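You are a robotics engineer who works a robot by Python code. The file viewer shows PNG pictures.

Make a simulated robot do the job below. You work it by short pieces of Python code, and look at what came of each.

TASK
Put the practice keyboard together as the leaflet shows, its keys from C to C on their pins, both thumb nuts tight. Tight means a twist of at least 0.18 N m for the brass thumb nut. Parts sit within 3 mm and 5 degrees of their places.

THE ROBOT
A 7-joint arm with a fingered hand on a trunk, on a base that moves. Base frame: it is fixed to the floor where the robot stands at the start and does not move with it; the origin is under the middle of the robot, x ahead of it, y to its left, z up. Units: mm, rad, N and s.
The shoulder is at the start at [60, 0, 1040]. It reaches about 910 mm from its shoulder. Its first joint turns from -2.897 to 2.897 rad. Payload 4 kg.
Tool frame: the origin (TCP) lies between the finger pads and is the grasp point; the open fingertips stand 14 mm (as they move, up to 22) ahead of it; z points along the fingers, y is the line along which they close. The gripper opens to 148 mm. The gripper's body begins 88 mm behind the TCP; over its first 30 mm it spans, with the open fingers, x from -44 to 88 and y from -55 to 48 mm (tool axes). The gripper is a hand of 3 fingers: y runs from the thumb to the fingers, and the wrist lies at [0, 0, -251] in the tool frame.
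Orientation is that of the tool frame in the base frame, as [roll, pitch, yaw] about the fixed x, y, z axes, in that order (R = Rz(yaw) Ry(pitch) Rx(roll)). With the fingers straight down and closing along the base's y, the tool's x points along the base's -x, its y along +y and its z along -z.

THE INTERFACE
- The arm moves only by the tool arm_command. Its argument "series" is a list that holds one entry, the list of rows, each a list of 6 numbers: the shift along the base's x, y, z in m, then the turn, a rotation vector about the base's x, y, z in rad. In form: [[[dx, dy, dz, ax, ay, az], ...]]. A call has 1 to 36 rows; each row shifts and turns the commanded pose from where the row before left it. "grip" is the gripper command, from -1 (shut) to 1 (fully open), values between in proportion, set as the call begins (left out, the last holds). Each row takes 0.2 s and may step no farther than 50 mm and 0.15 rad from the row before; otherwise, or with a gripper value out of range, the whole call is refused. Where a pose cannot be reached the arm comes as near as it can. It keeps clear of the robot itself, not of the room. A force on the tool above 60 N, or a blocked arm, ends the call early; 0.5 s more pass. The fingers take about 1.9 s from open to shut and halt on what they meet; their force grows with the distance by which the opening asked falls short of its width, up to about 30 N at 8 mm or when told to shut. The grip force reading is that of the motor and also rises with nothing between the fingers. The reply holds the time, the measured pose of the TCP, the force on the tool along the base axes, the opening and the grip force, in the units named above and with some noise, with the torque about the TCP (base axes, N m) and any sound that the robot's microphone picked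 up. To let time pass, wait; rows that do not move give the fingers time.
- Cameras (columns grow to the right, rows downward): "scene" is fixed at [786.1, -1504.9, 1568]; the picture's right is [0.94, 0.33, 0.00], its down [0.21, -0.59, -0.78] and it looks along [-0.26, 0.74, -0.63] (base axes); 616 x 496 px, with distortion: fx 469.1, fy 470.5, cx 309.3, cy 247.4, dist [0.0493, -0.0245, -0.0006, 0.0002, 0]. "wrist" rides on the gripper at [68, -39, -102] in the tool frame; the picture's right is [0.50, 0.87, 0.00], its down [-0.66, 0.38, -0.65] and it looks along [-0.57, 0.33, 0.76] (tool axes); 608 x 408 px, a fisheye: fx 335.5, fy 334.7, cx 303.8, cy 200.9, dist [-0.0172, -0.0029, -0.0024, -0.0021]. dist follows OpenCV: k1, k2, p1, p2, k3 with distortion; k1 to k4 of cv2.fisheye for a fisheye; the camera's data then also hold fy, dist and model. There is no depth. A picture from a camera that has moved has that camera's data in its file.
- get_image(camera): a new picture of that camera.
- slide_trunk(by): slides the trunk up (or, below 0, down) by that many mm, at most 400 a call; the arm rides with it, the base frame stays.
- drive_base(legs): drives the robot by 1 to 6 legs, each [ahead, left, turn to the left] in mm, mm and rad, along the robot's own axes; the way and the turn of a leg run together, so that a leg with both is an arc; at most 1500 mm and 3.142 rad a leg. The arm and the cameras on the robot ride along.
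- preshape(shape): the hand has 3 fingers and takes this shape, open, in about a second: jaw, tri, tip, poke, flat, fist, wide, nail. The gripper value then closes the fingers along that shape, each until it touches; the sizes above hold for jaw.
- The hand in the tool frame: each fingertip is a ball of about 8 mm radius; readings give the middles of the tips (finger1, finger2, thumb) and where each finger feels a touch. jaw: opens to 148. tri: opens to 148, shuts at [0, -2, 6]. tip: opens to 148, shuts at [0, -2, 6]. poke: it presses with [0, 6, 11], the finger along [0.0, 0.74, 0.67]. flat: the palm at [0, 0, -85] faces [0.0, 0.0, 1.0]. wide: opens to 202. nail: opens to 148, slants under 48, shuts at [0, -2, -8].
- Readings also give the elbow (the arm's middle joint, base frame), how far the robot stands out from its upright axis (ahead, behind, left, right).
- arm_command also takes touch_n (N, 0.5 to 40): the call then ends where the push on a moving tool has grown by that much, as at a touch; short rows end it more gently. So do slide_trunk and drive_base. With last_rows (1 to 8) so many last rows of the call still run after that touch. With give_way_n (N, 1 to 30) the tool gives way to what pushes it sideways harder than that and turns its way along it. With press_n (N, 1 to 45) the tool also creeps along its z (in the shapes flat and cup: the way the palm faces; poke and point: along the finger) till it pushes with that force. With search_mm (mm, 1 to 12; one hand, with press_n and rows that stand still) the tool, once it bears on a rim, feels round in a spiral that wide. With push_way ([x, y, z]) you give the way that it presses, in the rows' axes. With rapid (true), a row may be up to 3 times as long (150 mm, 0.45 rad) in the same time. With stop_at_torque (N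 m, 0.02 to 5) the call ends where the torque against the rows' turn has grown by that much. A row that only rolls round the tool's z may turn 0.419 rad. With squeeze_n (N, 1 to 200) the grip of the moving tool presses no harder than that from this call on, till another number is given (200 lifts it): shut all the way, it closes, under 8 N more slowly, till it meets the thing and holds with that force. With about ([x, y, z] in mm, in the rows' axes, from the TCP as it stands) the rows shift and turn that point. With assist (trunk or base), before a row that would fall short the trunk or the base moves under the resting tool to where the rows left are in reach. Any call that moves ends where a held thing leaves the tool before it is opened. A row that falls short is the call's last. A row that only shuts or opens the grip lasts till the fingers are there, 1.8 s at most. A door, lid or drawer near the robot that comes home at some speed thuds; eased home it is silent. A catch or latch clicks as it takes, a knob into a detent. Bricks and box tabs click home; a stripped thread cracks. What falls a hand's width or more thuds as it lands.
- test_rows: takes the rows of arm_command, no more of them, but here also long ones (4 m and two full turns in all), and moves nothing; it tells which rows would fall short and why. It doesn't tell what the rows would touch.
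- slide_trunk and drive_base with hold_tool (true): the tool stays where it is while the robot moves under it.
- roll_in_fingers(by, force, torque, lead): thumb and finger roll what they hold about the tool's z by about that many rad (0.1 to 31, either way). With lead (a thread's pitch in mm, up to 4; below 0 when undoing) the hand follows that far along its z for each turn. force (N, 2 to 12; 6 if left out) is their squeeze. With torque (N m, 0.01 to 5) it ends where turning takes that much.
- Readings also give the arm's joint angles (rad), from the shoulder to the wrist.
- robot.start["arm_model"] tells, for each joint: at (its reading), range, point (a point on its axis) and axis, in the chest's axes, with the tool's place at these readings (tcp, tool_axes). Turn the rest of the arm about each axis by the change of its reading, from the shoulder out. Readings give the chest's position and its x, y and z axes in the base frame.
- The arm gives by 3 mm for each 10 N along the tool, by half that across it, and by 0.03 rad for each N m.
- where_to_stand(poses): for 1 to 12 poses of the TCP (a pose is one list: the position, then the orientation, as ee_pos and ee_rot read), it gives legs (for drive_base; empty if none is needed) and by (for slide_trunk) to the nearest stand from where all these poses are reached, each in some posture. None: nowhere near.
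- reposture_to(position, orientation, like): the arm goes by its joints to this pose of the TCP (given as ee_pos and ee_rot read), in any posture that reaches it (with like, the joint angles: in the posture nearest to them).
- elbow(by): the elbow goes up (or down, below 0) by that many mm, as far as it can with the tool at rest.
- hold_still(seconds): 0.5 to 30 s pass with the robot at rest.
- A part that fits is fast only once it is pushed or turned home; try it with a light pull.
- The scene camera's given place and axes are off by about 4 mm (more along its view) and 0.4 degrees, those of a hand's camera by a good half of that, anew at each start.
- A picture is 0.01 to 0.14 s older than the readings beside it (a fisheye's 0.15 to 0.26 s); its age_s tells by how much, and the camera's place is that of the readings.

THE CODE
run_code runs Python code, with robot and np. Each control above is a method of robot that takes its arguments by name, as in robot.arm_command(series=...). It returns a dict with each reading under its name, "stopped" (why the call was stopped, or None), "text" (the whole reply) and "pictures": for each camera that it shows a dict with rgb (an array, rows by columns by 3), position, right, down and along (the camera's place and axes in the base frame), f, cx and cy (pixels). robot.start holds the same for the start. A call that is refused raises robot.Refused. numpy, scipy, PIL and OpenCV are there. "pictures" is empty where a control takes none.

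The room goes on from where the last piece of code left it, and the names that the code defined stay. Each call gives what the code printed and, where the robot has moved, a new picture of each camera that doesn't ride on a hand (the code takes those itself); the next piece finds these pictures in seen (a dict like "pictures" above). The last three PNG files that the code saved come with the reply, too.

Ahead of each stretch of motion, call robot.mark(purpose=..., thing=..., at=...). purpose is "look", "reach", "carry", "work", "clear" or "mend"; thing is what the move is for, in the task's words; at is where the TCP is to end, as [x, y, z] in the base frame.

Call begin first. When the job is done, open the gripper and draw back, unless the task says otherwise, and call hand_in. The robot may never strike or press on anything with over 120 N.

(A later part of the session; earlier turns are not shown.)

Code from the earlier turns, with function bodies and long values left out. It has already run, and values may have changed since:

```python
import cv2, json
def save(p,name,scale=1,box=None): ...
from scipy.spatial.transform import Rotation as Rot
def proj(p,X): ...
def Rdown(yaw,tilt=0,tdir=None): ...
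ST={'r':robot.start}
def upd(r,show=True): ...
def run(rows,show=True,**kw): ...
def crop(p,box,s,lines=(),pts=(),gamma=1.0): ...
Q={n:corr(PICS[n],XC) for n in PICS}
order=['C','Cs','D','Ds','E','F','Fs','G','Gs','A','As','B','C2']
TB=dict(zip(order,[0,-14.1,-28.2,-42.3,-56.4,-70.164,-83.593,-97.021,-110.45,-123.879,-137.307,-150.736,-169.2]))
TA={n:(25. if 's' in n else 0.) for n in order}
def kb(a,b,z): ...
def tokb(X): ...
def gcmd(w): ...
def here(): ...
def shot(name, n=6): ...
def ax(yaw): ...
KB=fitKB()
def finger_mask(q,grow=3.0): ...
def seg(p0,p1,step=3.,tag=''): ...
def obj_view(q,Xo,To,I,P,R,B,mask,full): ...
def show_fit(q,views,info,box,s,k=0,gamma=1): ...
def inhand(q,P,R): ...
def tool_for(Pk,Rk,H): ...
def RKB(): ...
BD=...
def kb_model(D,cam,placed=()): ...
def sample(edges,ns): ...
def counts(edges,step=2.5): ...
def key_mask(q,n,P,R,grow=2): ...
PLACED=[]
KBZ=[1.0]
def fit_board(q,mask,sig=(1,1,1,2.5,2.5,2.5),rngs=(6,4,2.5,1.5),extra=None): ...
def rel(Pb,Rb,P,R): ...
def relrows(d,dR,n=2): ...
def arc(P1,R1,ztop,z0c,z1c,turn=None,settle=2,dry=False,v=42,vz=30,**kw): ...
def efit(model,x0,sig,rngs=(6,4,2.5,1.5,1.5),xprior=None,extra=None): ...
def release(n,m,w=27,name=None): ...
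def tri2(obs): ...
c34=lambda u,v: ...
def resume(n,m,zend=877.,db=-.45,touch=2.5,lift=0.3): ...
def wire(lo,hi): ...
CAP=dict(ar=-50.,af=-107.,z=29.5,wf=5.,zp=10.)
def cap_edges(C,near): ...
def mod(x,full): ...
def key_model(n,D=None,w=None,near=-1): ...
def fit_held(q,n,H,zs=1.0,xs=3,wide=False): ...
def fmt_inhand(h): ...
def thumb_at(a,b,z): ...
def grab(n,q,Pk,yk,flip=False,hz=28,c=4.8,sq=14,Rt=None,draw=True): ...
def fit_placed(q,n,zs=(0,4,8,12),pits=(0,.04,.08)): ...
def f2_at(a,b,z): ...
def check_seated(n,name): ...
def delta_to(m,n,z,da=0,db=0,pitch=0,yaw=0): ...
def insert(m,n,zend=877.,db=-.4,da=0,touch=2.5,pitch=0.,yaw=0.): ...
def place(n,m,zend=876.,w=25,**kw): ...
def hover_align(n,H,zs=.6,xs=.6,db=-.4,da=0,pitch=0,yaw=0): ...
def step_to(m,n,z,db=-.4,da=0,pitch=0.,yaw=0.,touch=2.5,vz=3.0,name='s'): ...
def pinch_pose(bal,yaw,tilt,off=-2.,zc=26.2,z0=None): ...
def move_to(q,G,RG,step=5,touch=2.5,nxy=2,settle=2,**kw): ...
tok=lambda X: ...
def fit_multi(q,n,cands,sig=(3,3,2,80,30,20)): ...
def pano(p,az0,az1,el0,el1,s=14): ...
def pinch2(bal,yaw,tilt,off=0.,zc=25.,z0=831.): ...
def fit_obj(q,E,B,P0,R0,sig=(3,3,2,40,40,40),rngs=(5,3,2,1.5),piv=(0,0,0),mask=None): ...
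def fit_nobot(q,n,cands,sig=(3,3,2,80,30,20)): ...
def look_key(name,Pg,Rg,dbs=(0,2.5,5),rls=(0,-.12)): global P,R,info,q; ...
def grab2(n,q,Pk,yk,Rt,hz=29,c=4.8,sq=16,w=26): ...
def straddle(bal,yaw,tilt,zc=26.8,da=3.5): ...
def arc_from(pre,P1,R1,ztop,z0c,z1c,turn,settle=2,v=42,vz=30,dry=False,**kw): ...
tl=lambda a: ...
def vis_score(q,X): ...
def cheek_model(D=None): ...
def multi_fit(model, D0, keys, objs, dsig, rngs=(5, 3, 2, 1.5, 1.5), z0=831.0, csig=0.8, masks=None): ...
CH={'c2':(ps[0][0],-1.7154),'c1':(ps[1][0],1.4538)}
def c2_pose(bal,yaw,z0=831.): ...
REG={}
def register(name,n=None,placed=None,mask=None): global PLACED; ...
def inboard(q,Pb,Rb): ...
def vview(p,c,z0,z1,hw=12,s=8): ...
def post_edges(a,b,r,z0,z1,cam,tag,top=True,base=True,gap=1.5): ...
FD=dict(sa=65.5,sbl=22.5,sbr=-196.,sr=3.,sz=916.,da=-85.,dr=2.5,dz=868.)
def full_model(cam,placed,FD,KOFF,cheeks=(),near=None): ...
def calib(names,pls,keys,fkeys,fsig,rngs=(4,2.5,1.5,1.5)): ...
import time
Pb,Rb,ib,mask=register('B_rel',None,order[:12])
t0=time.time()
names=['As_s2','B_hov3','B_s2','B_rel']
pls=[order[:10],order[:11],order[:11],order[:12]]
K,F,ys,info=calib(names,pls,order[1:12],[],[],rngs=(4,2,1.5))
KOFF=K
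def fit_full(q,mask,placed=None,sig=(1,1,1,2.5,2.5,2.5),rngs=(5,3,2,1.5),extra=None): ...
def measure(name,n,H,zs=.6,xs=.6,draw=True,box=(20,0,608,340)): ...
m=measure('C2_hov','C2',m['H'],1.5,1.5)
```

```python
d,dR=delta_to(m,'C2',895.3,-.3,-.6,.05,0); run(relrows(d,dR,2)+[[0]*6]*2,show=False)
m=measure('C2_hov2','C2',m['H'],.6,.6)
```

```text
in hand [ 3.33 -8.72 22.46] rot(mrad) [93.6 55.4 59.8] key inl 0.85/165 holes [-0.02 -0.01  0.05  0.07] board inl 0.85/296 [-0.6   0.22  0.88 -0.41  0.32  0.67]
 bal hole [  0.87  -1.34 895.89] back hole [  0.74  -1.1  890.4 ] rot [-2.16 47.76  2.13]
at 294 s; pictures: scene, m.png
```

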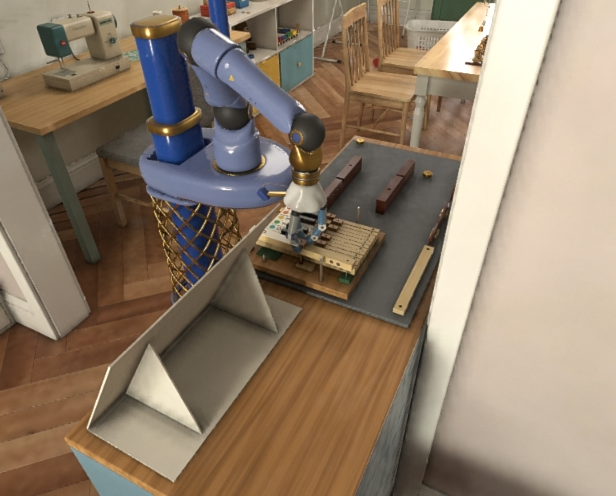

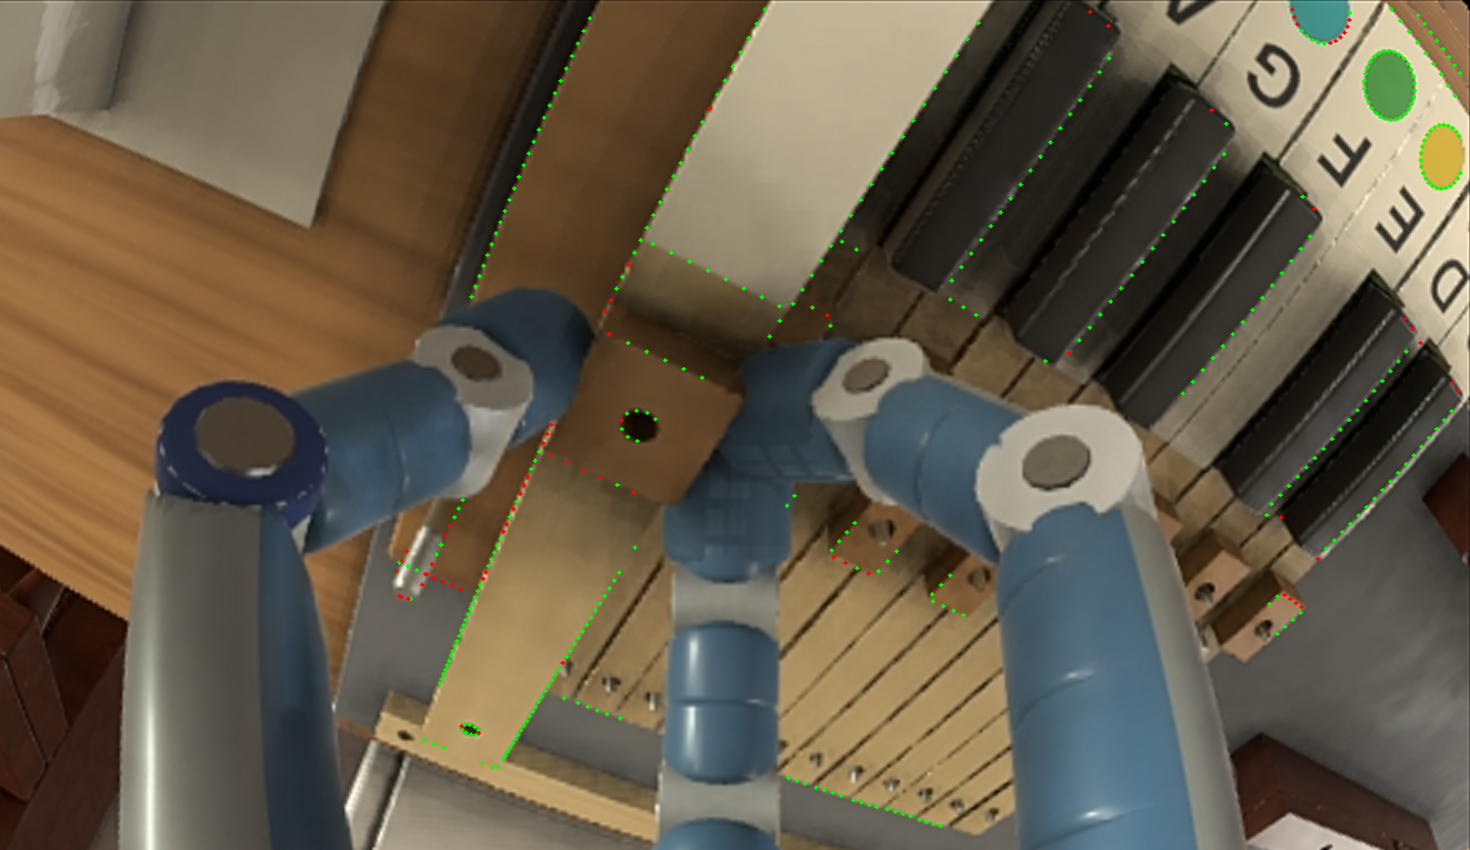

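```python
kw=dict(db=-.5,da=-.2,pitch=.05)
m1,r=step_to(m,'C2',889.6,name='s1',**kw); ST['m2']=m1
assert m1['p'][2]<891.3
m2,r=step_to(m1,'C2',882.5,name='s2',touch=2,vz=2.4,**kw); ST['m2']=m2; print(r['stopped'])
```

```text
force [-0.52, -0.32, -0.89] [-0.4, -0.7, -0.3] touch [None, [-0.2, 2.9, 5.2], [-0.2, -22.3, 4.4]]
in hand [ 3.32 -8.76 22.49] rot(mrad) [91.1 55.7 59.5] key inl 0.84/168 holes [0.04 0.01 0.13 0.04] board inl 0.89/284 [ 0.01  0.64  0.84 -0.93 -0.85  0.08]
 bal hole [ -0.22  -0.05 889.99] back hole [ -0.36   0.24 884.37] rot [-5.17 48.89  2.64]
force [-0.4, -0.12, -0.78] [-0.5, 0.1, -0.5] touch [None, None, [-0.5, -21.9, 4.9]]
in hand [ 3.33 -8.71 22.49] rot(mrad) [93.3 55.8 59.6] key inl 0.85/171 holes [0.01 0.   0.14 0.11] board inl 0.84/270 [-0.36  0.31 -0.23 -1.69 -0.52 -0.09]
 bal hole [  0.24  -0.13 883.34] back hole [  0.11   0.17 877.78] rot [-2.65 48.38  2.69]
None
at 296 s; pictures: scene, m.png
```

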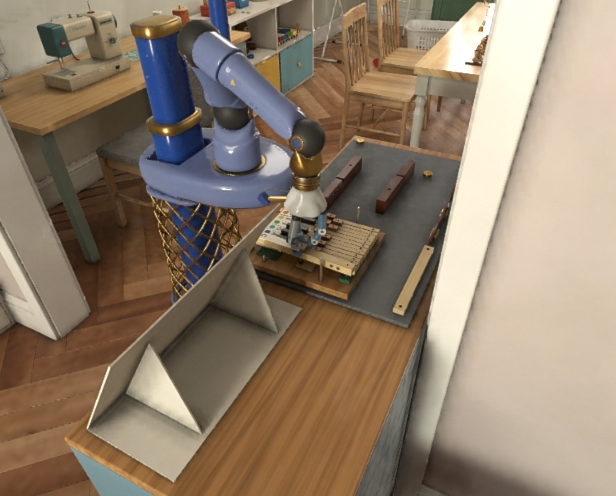

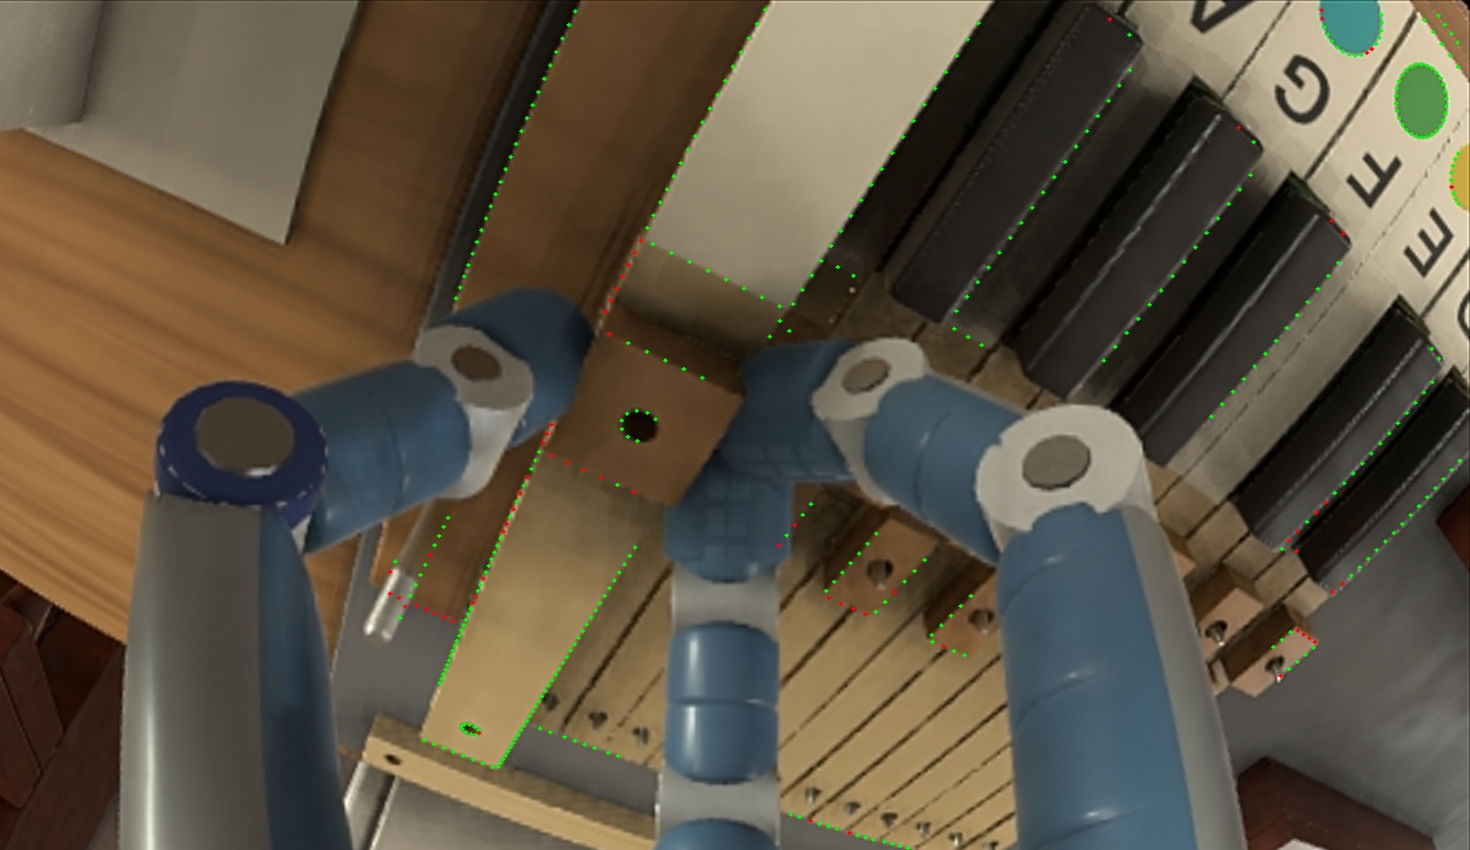

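```python
r=run([list(np.r_[-.3*ax(KB[2])[1][:2]/1000,-.0015,0,0,0])]+[[0]*6],touch_n=1.5); print(r.get('touch'))
release('C2',m2,42)
if abs(ST['seat'][2])<2.5: PLACED.append('C2')
print(PLACED); save(crop(Q['C2_rel'],(0,0,608,408),2.3,gamma=.8),'a.png')
```

```text
{'t': 296.7, 'stopped': None, 'ee_pos': [485.3, -723.7, 904.8], 'ee_rot': [-3.043, 0.011, 2.968], 'wrist_force': [-0.7, 0.2, 0.5], 'moment': [-0.01, -0.01, -0.01], 'width': 23.6, 'gripper_force': 13.8}
[None, None, [-0.3, -21.6, 4.7]]
{'t': 298.2, 'stopped': None, 'ee_pos': [485.4, -723.7, 905.0], 'ee_rot': [-3.043, 0.011, 2.968], 'wrist_force': [0.2, -0.8, 1.1], 'moment': [-0.02, 0.03, 0.02], 'width': 43.4, 'gripper_force': 0.1}
[[25.8, 14.2, 5.9], [-23.7, 15.2, 5.6], [0.4, -30.9, 5.7]] None []
C2 seat offset [-0.81 -0.63  0.89] rot [-11.44   0.48   1.2 ] inl 0.97/193 front [-130.81   -0.79    0.95] back [-0.81 -0.49  0.83]
['C', 'Cs', 'D', 'Ds', 'E', 'F', 'Fs', 'G', 'Gs', 'A', 'As', 'B', 'C2']
at 298 s; pictures: scene, r.png, a.png
```

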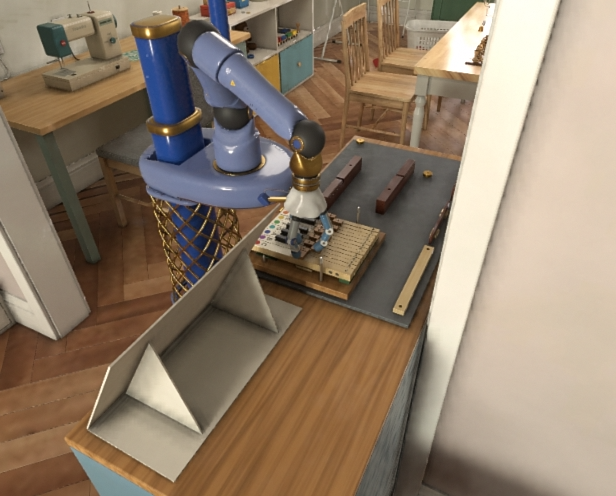

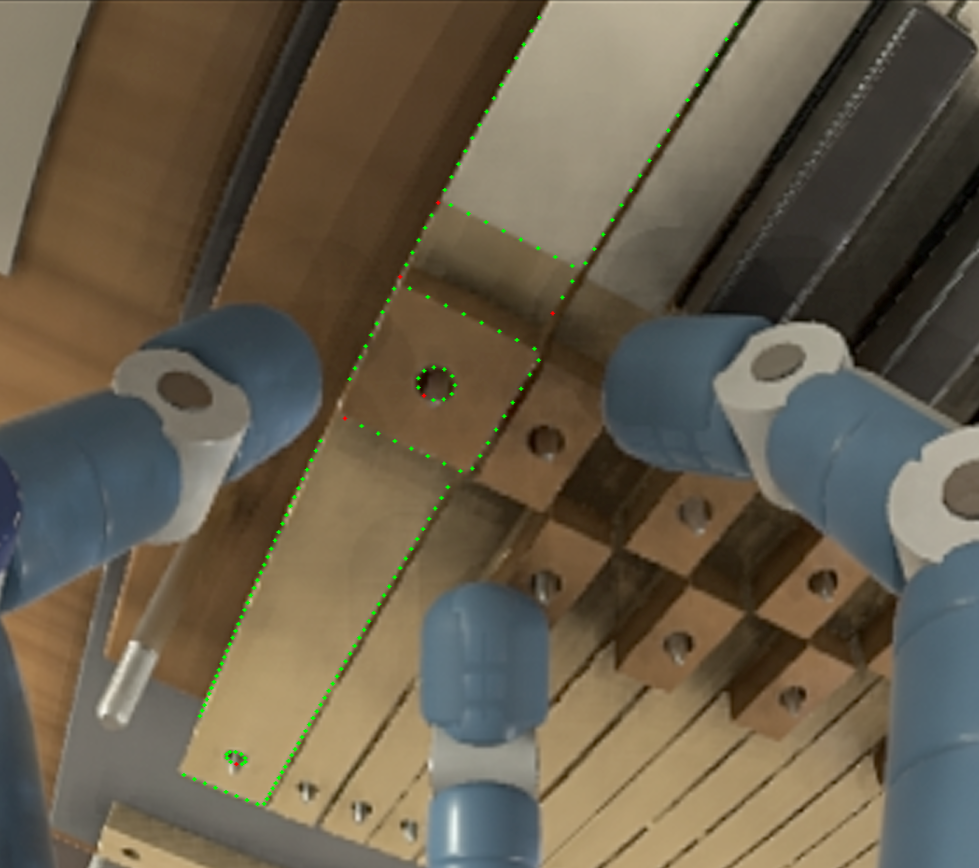

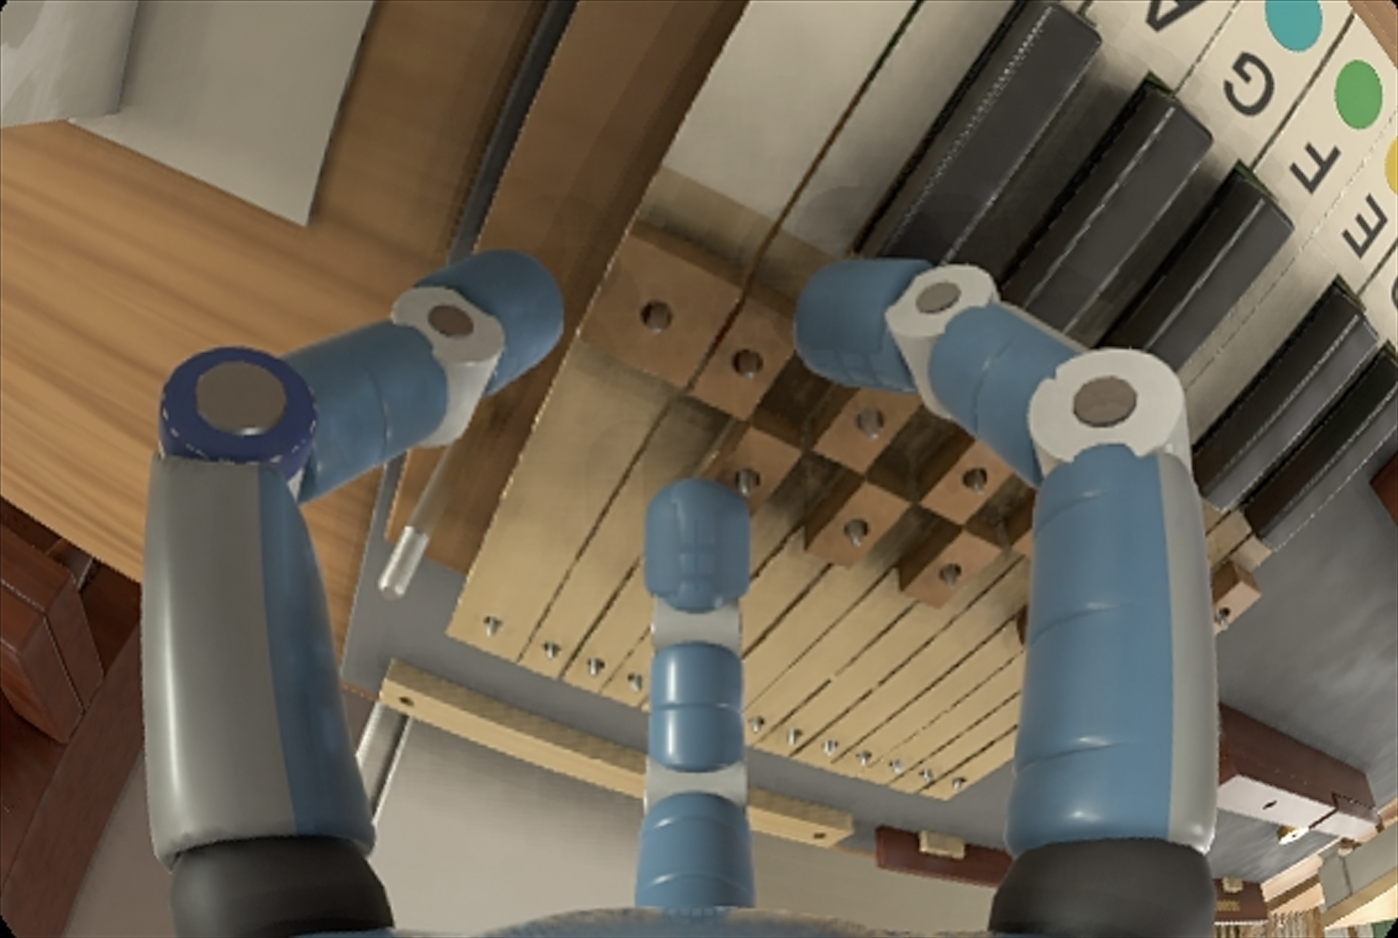

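```python
p=Q['leaf']; print(p['position']); save(cv2.resize(np.rot90(p['rgb'],2).copy(),None,fx=2.5,fy=2.5,interpolation=cv2.INTER_CUBIC),'a.png')
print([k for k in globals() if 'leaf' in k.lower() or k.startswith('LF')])
```

```text
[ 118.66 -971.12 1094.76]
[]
at 298 s; pictures: a.png
```

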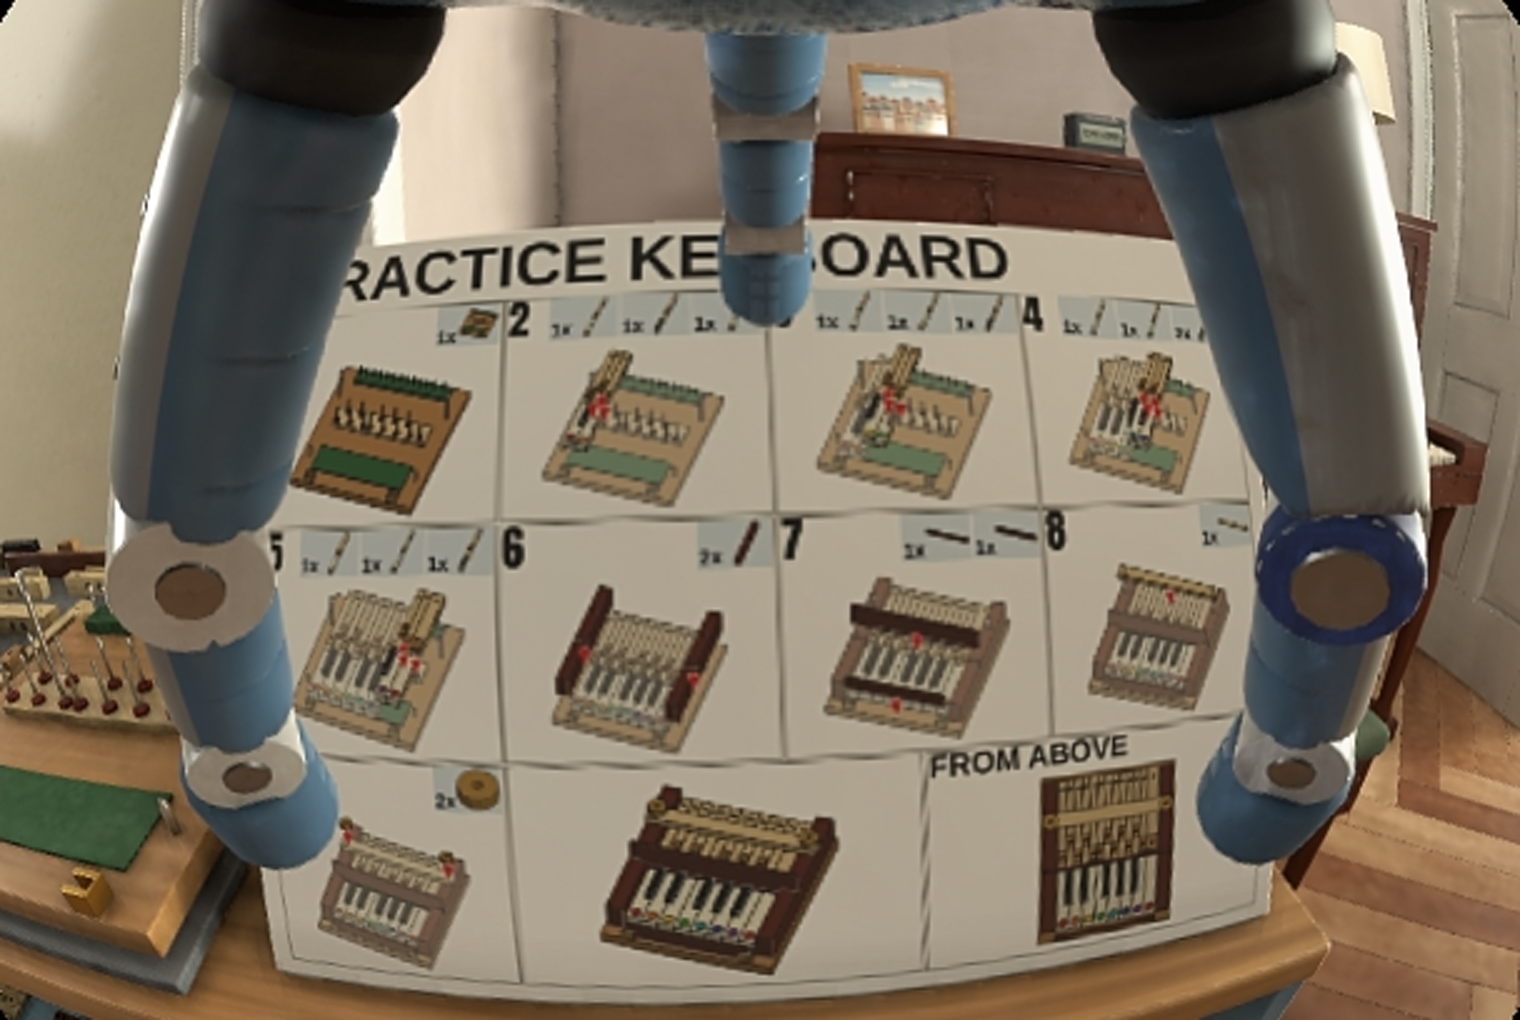

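```python
GA=-61.
def cheek_grip(Pc,yc,flip=False,hz=43.,c=9.5):
    ty=yc+(np.pi if flip else 0); return np.r_[Pc[:2],Pc[2]+hz]+GA*ax(yc)[0]+c*ax(ty)[1],Rdown(ty)
def fit_cheek(q,cands,sig=(3,3,.8,3,3,20),rngs=(5,3,2,1.5)):
    E,B=cheek_model(); return max((fit_obj(q,E,B,P0,R0,sig,rngs,piv=(GA,0,37)) for P0,R0 in cands),key=lambda t:t[2]['score'])
Pc,yc=CH['c2']; G,RG=cheek_grip(Pc,yc); print(G,here()[0])
robot.mark(purpose='reach',thing='the left cheek',at=G.tolist())
arc(G+[0,0,26],RG,948,935,918,-1.55,grip=gcmd(50))
q=shot('L_pre'); P,R,info=fit_cheek(q,[(Pc+db*ax(yc)[1],Rot.from_euler('z',yc)) for db in (-2,0,2)]); print(P-Pc,R.as_euler('xyz'),info['inl'],info['score'],info['tags']); print('tips',tok(q['tips']))
save(show_fit(q,info['views'],info,(0,0,608,408),2.4,gamma=.7),'m.png')
```

```text
[ 627.28 -313.89  874.  ] [ 485.7  -723.91  904.99]
{'t': 302.4, 'stopped': None, 'ee_pos': [627.3, -313.6, 900.1], 'ee_rot': [3.14, -0.004, 1.425], 'wrist_force': [0.6, -0.7, -0.7], 'moment': [-0.05, 0.03, 0.03], 'width': 49.8, 'gripper_force': 0.1}
rows 20 err [-0.19  0.08  0.16] [ 3.1 -2.7 -1.3] j [0.25, 0.637, 0.653, 1.634, -0.436, 1.016, 0.574] tips [[28.3, 16.1, 6.6], [-29.1, 17.9, 5.4], [-0.6, -33.0, 5.7]] None
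[ 0.05 -0.09  0.41] [-0.   -0.   -1.71] 0.8744939271255061 195.43248460555782 {'h1': (15, 15), 'vb': (15, 17), 'bot': (57, 58), 'seam': (7, 17), 'btnend': (10, 10), 'end': (10, 10), 'top': (98, 112), 'vs': (4, 8)}
tips [[-89.4  25.2  62.4]
 [-32.   26.9  63.4]
 [-60.5 -23.9  63. ]]
at 302 s; pictures: scene, m.png
```

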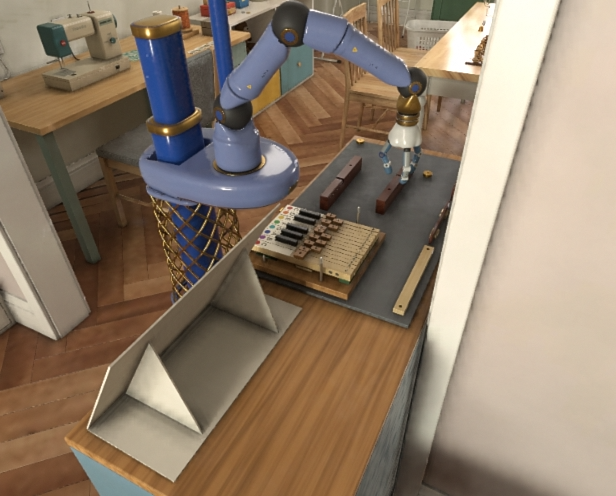

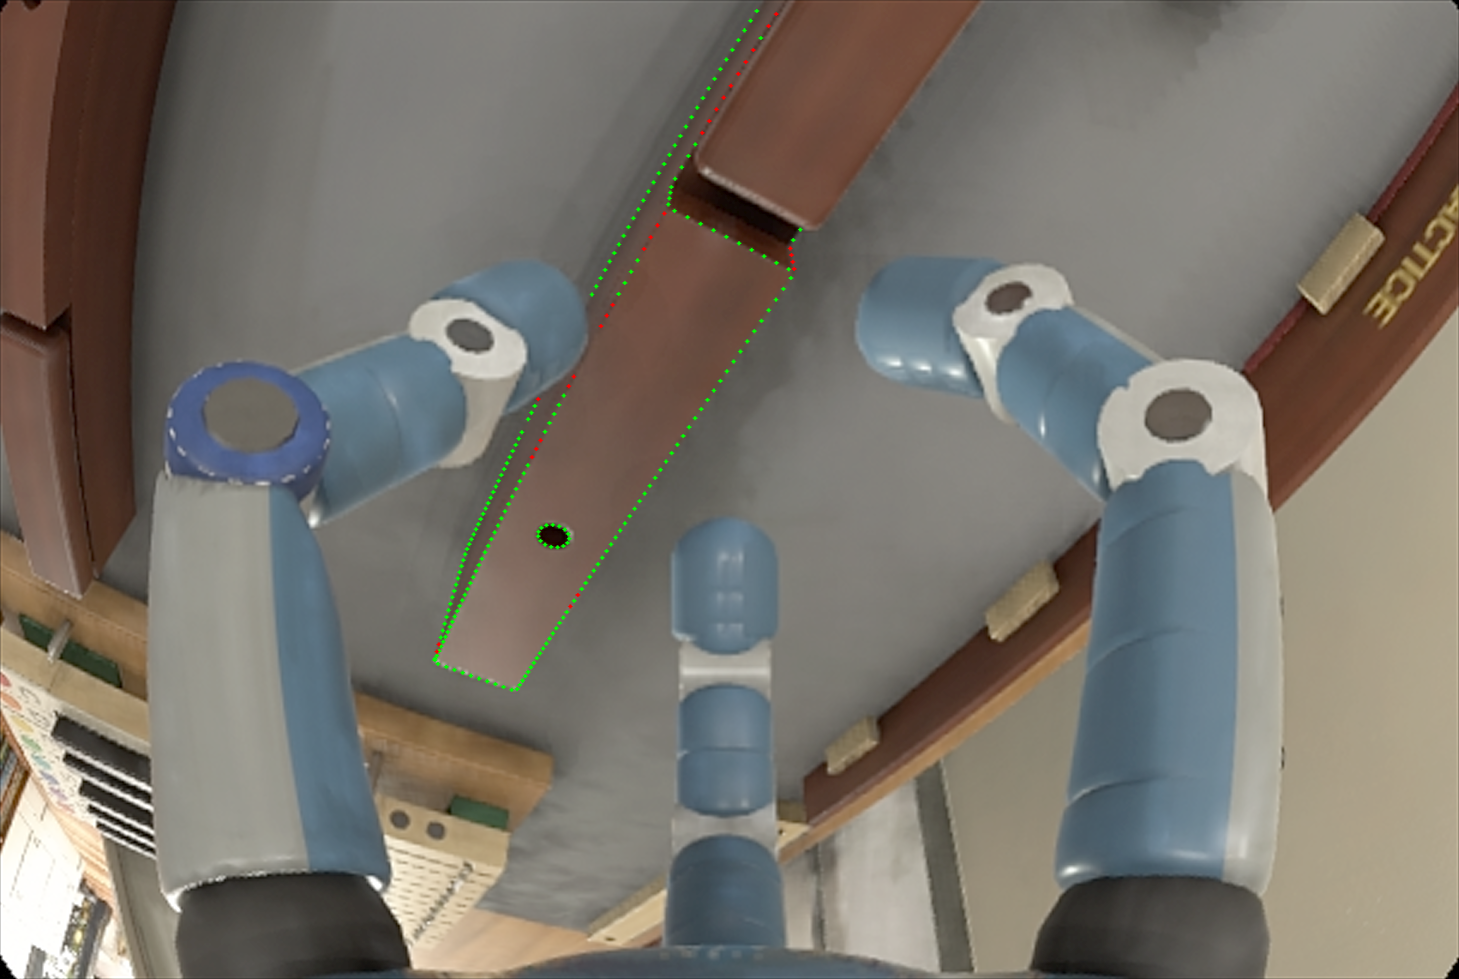

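```python
Pc=P.copy(); yc=R.as_euler('xyz')[2]; G,RG=cheek_grip(Pc,yc,hz=42.5); r=move_to(q,G,RG,touch=2.5)
q=shot('L_low'); P,R,info=fit_cheek(q,[(Pc,Rot.from_euler('z',yc))]); tp=tok(q['tips']); print(P-Pc,info['inl'],'tips',tp); H0=inhand(q,P,R); print(fmt_inhand(H0))
assert not r['stopped'] and 34<tp[:,2].mean()<38.5
r=upd(robot.arm_command(series=[[[0]*6]*5],grip=-1,squeeze_n=24)); print(r['fingertips'],r.get('touch'))
q=shot('L_grip'); ea,eb=ax(yc); PV=np.array([GA,0,37.])
def cands(P,R,dbs=(0,),dzs=(0,),rls=(0,),pts=(0,),dys=(0,)):
    out=[]
    for db in dbs:
     for dz in dzs:
      for rl in rls:
       for pt in pts:
        for dy in dys:
            R1=R*Rot.from_rotvec([rl,pt,dy]); out.append((P+R.apply(PV+[0,db,dz])-R1.apply(PV),R1))
    return out
P,R,info=fit_cheek(q,cands(P,R,(-2,0,2),(1,),(0,.06),(0,),(-.025,0,.025)),sig=(2,3,2,50,20,20))
H=inhand(q,P,R); print(fmt_inhand(H),info['inl'],info['score'],'tips',tok(q['tips']))
save(show_fit(q,info['views'],info,(100,0,480,340),3,gamma=.7),'m.png')
```

```text
{'t': 304.2, 'stopped': None, 'ee_pos': [628.2, -312.7, 874.4], 'ee_rot': [3.14, -0.004, 1.425], 'wrist_force': [-0.2, -0.4, 0.4], 'moment': [0.02, 0.02, -0.01], 'width': 49.8, 'gripper_force': 0.0}
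[-0.02, -0.02, -0.2] [[28.3, 16.1, 6.6], [-29.1, 17.9, 5.4], [-0.6, -33.0, 5.7]] None
[ 0.32 -0.11  0.56] 0.9385245901639344 tips [[-90.4  25.4  36.6]
 [-33.   27.1  37.6]
 [-61.6 -23.7  37.2]]
in hand [-62.35  -9.37  42.72] rot(mrad) [-5.1 -4.3  1.7]
{'t': 306.5, 'stopped': None, 'ee_pos': [628.3, -312.8, 874.5], 'ee_rot': [3.14, -0.004, 1.425], 'wrist_force': [-0.5, -0.7, -0.1], 'moment': [0.0, -0.02, 0.02], 'width': 25.2, 'gripper_force': 23.6}
[[15.0, 8.9, 4.8], [-5.6, 6.6, 7.6], [-0.2, -29.7, 7.2]] [None, [-5.9, 0.9, 7.2], [0.7, -24.2, 6.7]]
in hand [-61.76 -11.16  42.94] rot(mrad) [-1.3 -5.  -2.4] 0.8787878787878788 152.68741011697213 tips [[-76.6  19.8  38.6]
 [-56.   17.6  35.6]
 [-61.3 -18.7  36. ]]
at 307 s; pictures: scene, m.png
```

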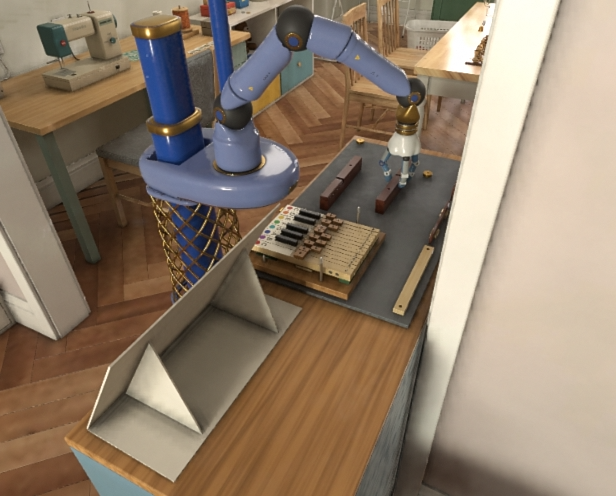

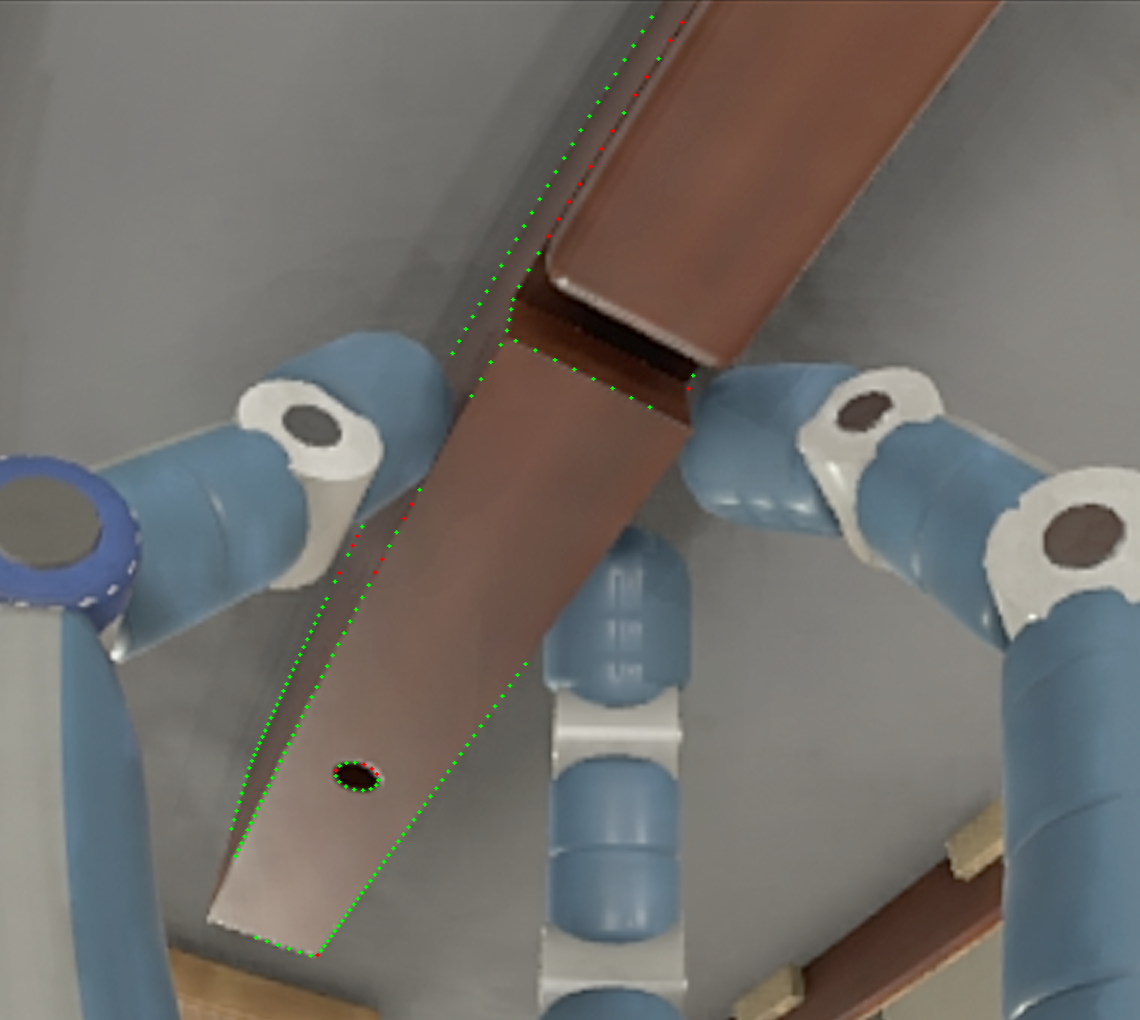

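```python
def box_mask(q,B,P,R,grow=2):
    m=np.zeros((408,608),np.uint8)
    for lo,hi in B:
        k=int(np.argmax(np.array(hi)-lo))
        for a in np.arange(lo[k],hi[k],10):
            l=list(lo);h=list(hi); l[k]=a; h[k]=min(a+10,hi[k])
            c=P+R.apply(np.array([[x,y,z] for x in (l[0],h[0]) for y in (l[1],h[1]) for z in (l[2],h[2])])); u=proj(q,c)
            if np.abs(u).max()<2000 and ((c-q['position'])@q['along']).min()>0: cv2.fillConvexPoly(m,cv2.convexHull(u.round().astype(np.int32)),1)
    return cv2.dilate(m,np.ones((2*grow+1,2*grow+1),np.uint8))>0
def draw_m(q,infos,box=(0,0,608,408),s=2.4,name='m.png',gamma=.8):
    pts=[]
    for inf in infos:
        v=inf['views'][0]; o=inf['ob'][0]; rr=inf['rr'][0]; uv=proj(q,v[1]); pts+=[(uv[o[2]&(abs(rr)<.5)],(0,255,0)),(uv[o[2]&(abs(rr)>=.5)],(255,0,0))]
    save(crop(q,box,s,pts=pts,gamma=gamma),name)
EXTRA=[None]
def mcheek(name,H,side,wide=False,sig=None):
    q=shot(name) if name not in Q else Q[name]; P0=q['P']+q['R'].apply(H[0]); R0=q['R']*H[1]
    cs=cands(P0,R0,(0,),(0,2),(0,.06),(-.04,0,.04),(-.06,-.03,0,.03,.06)) if wide else cands(P0,R0,(0,),(0,),(0,),(0,),(0,-.012,.012))
    P,R,ik=fit_cheek(q,cs,sig=sig or ((2,3,2,50,40,30) if wide else (.7,2,.7,20,20,20)))
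    if wide: P,R,ik=fit_cheek(q,[(P,R)],sig=(2,3,2,50,40,30),rngs=(3,2,1.5))
    H2=inhand(q,P,R); Pb,Rb,ib=fit_full(q,finger_mask(q)|box_mask(q,cheek_model()[1],P,R),extra=EXTRA[0])
    p,r=rel(Pb,Rb,P,R); b=FD['sb'+side]; e1=p-[FD['sa'],b,0]; e2=p+r.apply([-150.6,0,0])-[FD['da'],b,0]
    print(fmt_inhand(H2),'inl %.2f/%d'%(ik['inl'],ik['n']),'sd',np.round(ik['sd'],2),'board %.2f/%d'%(ib['inl'],ib['n']),ib['x'])
    print(' stud hole',e1,'dowel hole',e2,'rot',r.as_rotvec()*1000); draw_m(q,(ik,ib))
    return dict(q=q,H=H2,P=P,R=R,Pb=Pb,Rb=Rb,p=p,r=r,ik=ik,ib=ib,e1=e1,e2=e2)
Rh=H[1]*Rot.from_rotvec([.03,0,0]); Hh=(H[0]+H[1].apply(PV)-Rh.apply(PV),Rh)
Pt,Rt=tool_for(kb(FD['sa'],FD['sbl'],926+KBZ[0]),RKB(),Hh)
robot.mark(purpose='carry',thing='the left cheek',at=(Pt-[0,0,62]).tolist())
arc(Pt,Rt,982,925,975,1.59,v=36)
m=mcheek('L_hov',Hh,'l',wide=True)
```

```text
{'t': 310.7, 'stopped': None, 'ee_pos': [507.8, -533.5, 970.1], 'ee_rot': [-3.112, -0.005, 3.024], 'wrist_force': [0.9, -0.4, -1.1], 'moment': [0.01, 0.0, 0.02], 'width': 25.2, 'gripper_force': 24.7}
rows 20 err [-0.64  0.22 -0.22] [-0.4  0.4 -0.2] j [1.204, 0.429, 1.129, 1.888, -0.469, 1.108, -1.456] tips [[8.4, 6.0, 2.4], [-2.4, 6.1, 3.7], [0.7, -27.0, 5.9]] [None, [-0.2, 3.1, 5.3], [-0.3, -24.3, 5.9]]
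in hand [-60.94  -6.36  42.52] rot(mrad) [29.9  3.7 54.7] inl 0.92/210 sd [0.23 0.06 0.36 1.69 2.7  0.63] board 0.75/314 [ 0.6   0.23  0.48  0.53 -1.15 -0.58]
 stud hole [ -2.25   3.49 925.43] dowel hole [ -1.83  -5.13 927.09] rot [ 0.36 11.05 57.23]
at 311 s; pictures: scene, m.png
```

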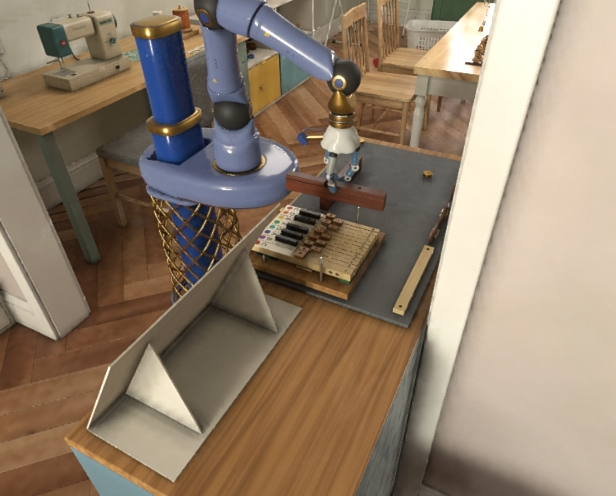

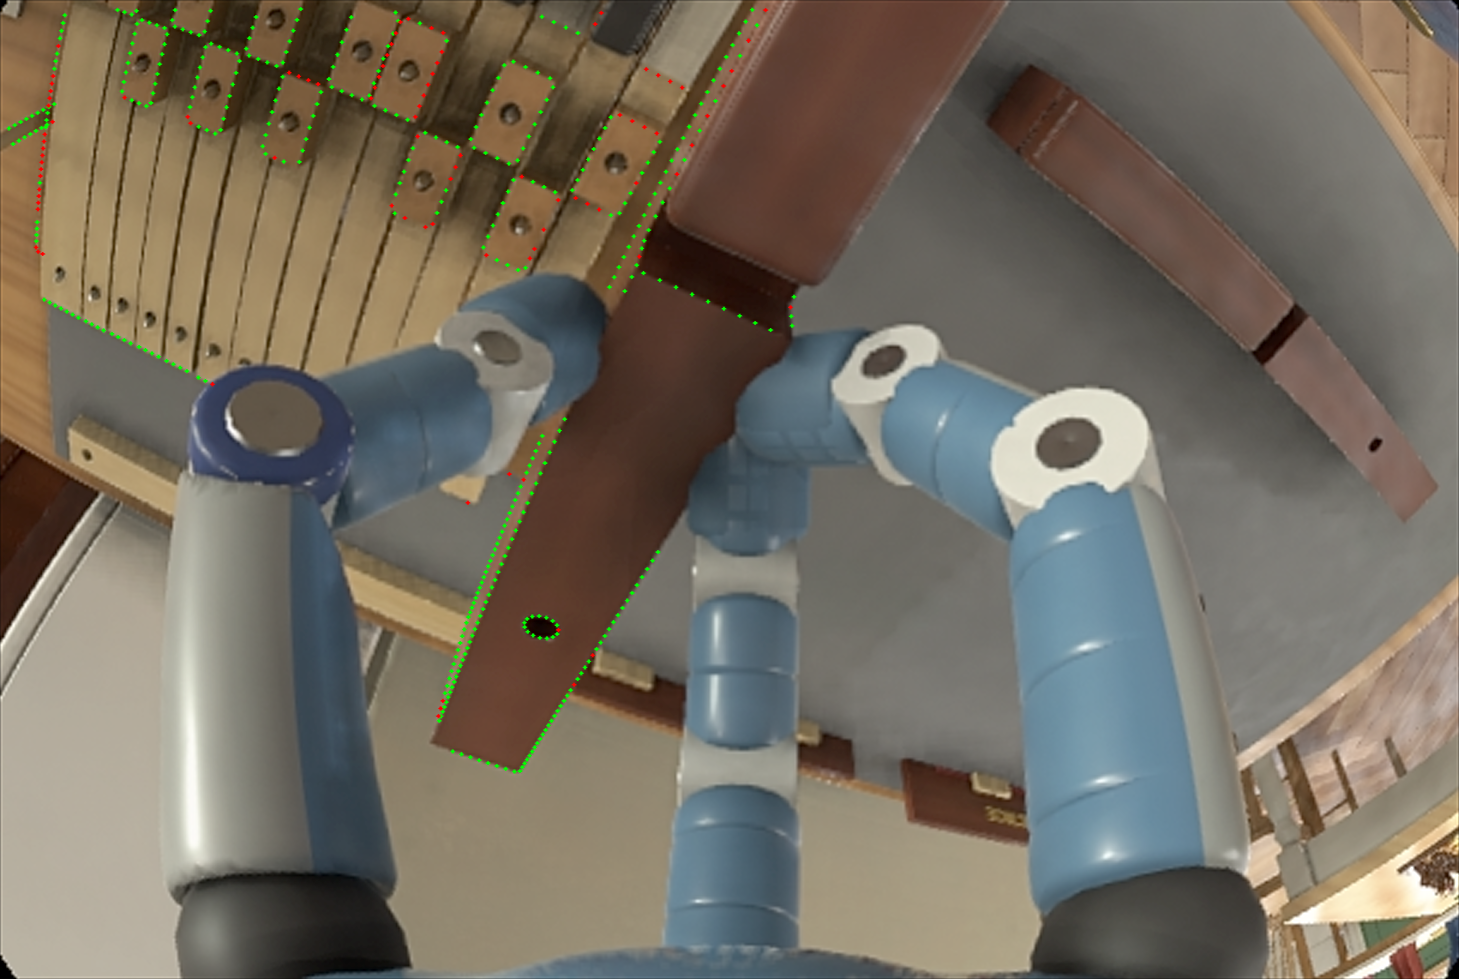

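```python
KOFF['C2']=np.array([-.7,-.6,1.])
def cdelta(m,side,z,da=0,db=0,rv=(0,0,0),gain=1.):
    Pk=m['Pb']+m['Rb'].apply([FD['sa']+da,FD['sb'+side]+db,z-860]); Rk=m['Rb']*Rot.from_rotvec(rv)
    Pt,Rt=tool_for(Pk,Rk,m['H']); d=Pt-m['q']['P']; d[:2]*=gain; return d,Rt*m['q']['R'].inv()
d,dR=cdelta(m,'l',919); run(relrows(d,dR,3)+[[0]*6]*2,show=False)
m=mcheek('L_hov2',m['H'],'l')
```

```text
in hand [-61.24  -8.21  42.85] rot(mrad) [24.1  7.8 29.4] inl 0.89/208 sd [0.2  0.05 0.32 1.71 2.53 0.66] board 0.75/354 [-0.11 -0.27  1.61  1.95  0.69 -2.31]
 stud hole [  0.4   -1.52 916.69] dowel hole [  0.61   1.93 916.56] rot [ -5.74  -0.76 -22.88]
at 312 s; pictures: scene, m.png
```

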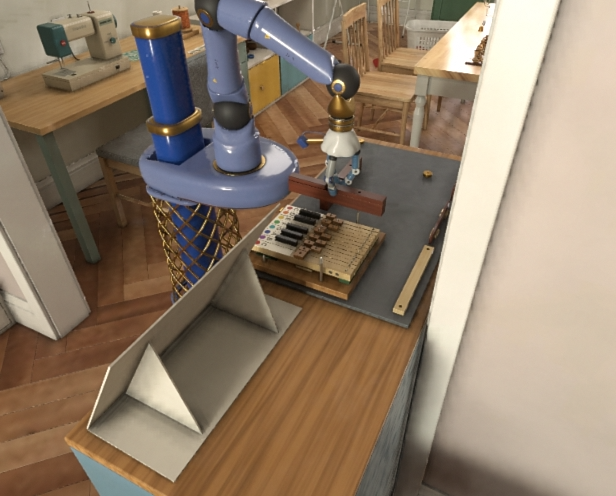

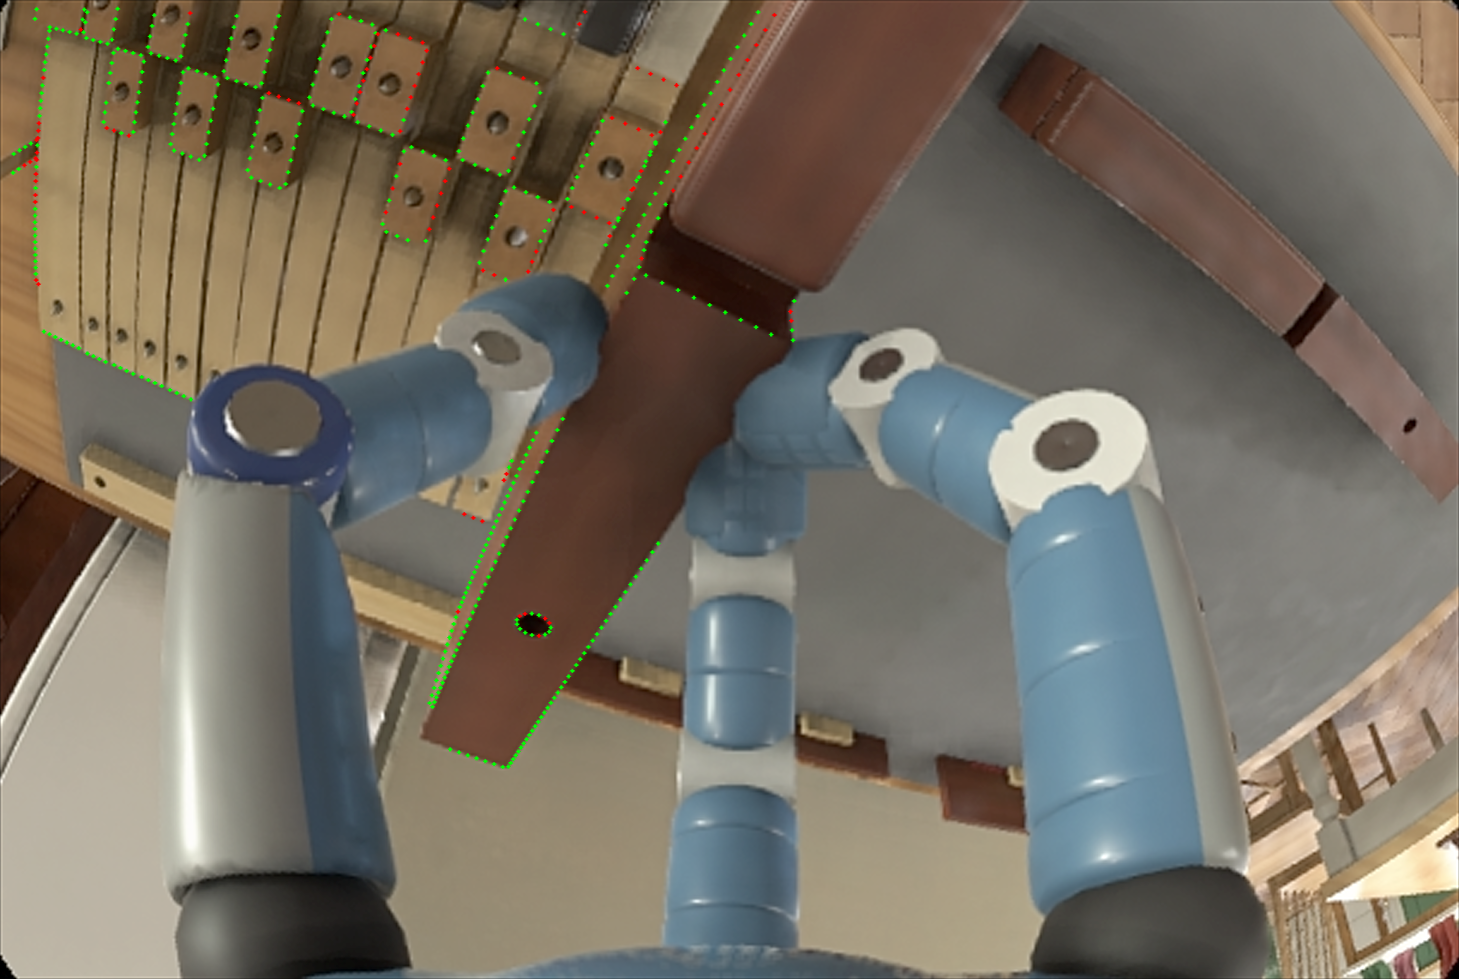

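```python
m=mcheek('L_hov3',m['H'],'l'); print(Q['L_hov3']['tips'])
```

```text
in hand [-61.3  -8.2  42.9] rot(mrad) [24.   7.4 29.3] inl 0.89/207 sd [0.2  0.06 0.32 1.7  2.53 0.66] board 0.75/355 [-0.11 -0.27  1.62  1.98  0.69 -2.33]
 stud hole [  0.47  -1.52 916.63] dowel hole [  0.67   1.93 916.45] rot [ -5.89  -1.16 -22.91]
[[  6.8   6.7   1.4]
 [ -2.8   6.7   4.9]
 [  0.7 -27.    5.9]]
at 312 s; pictures: m.png
```

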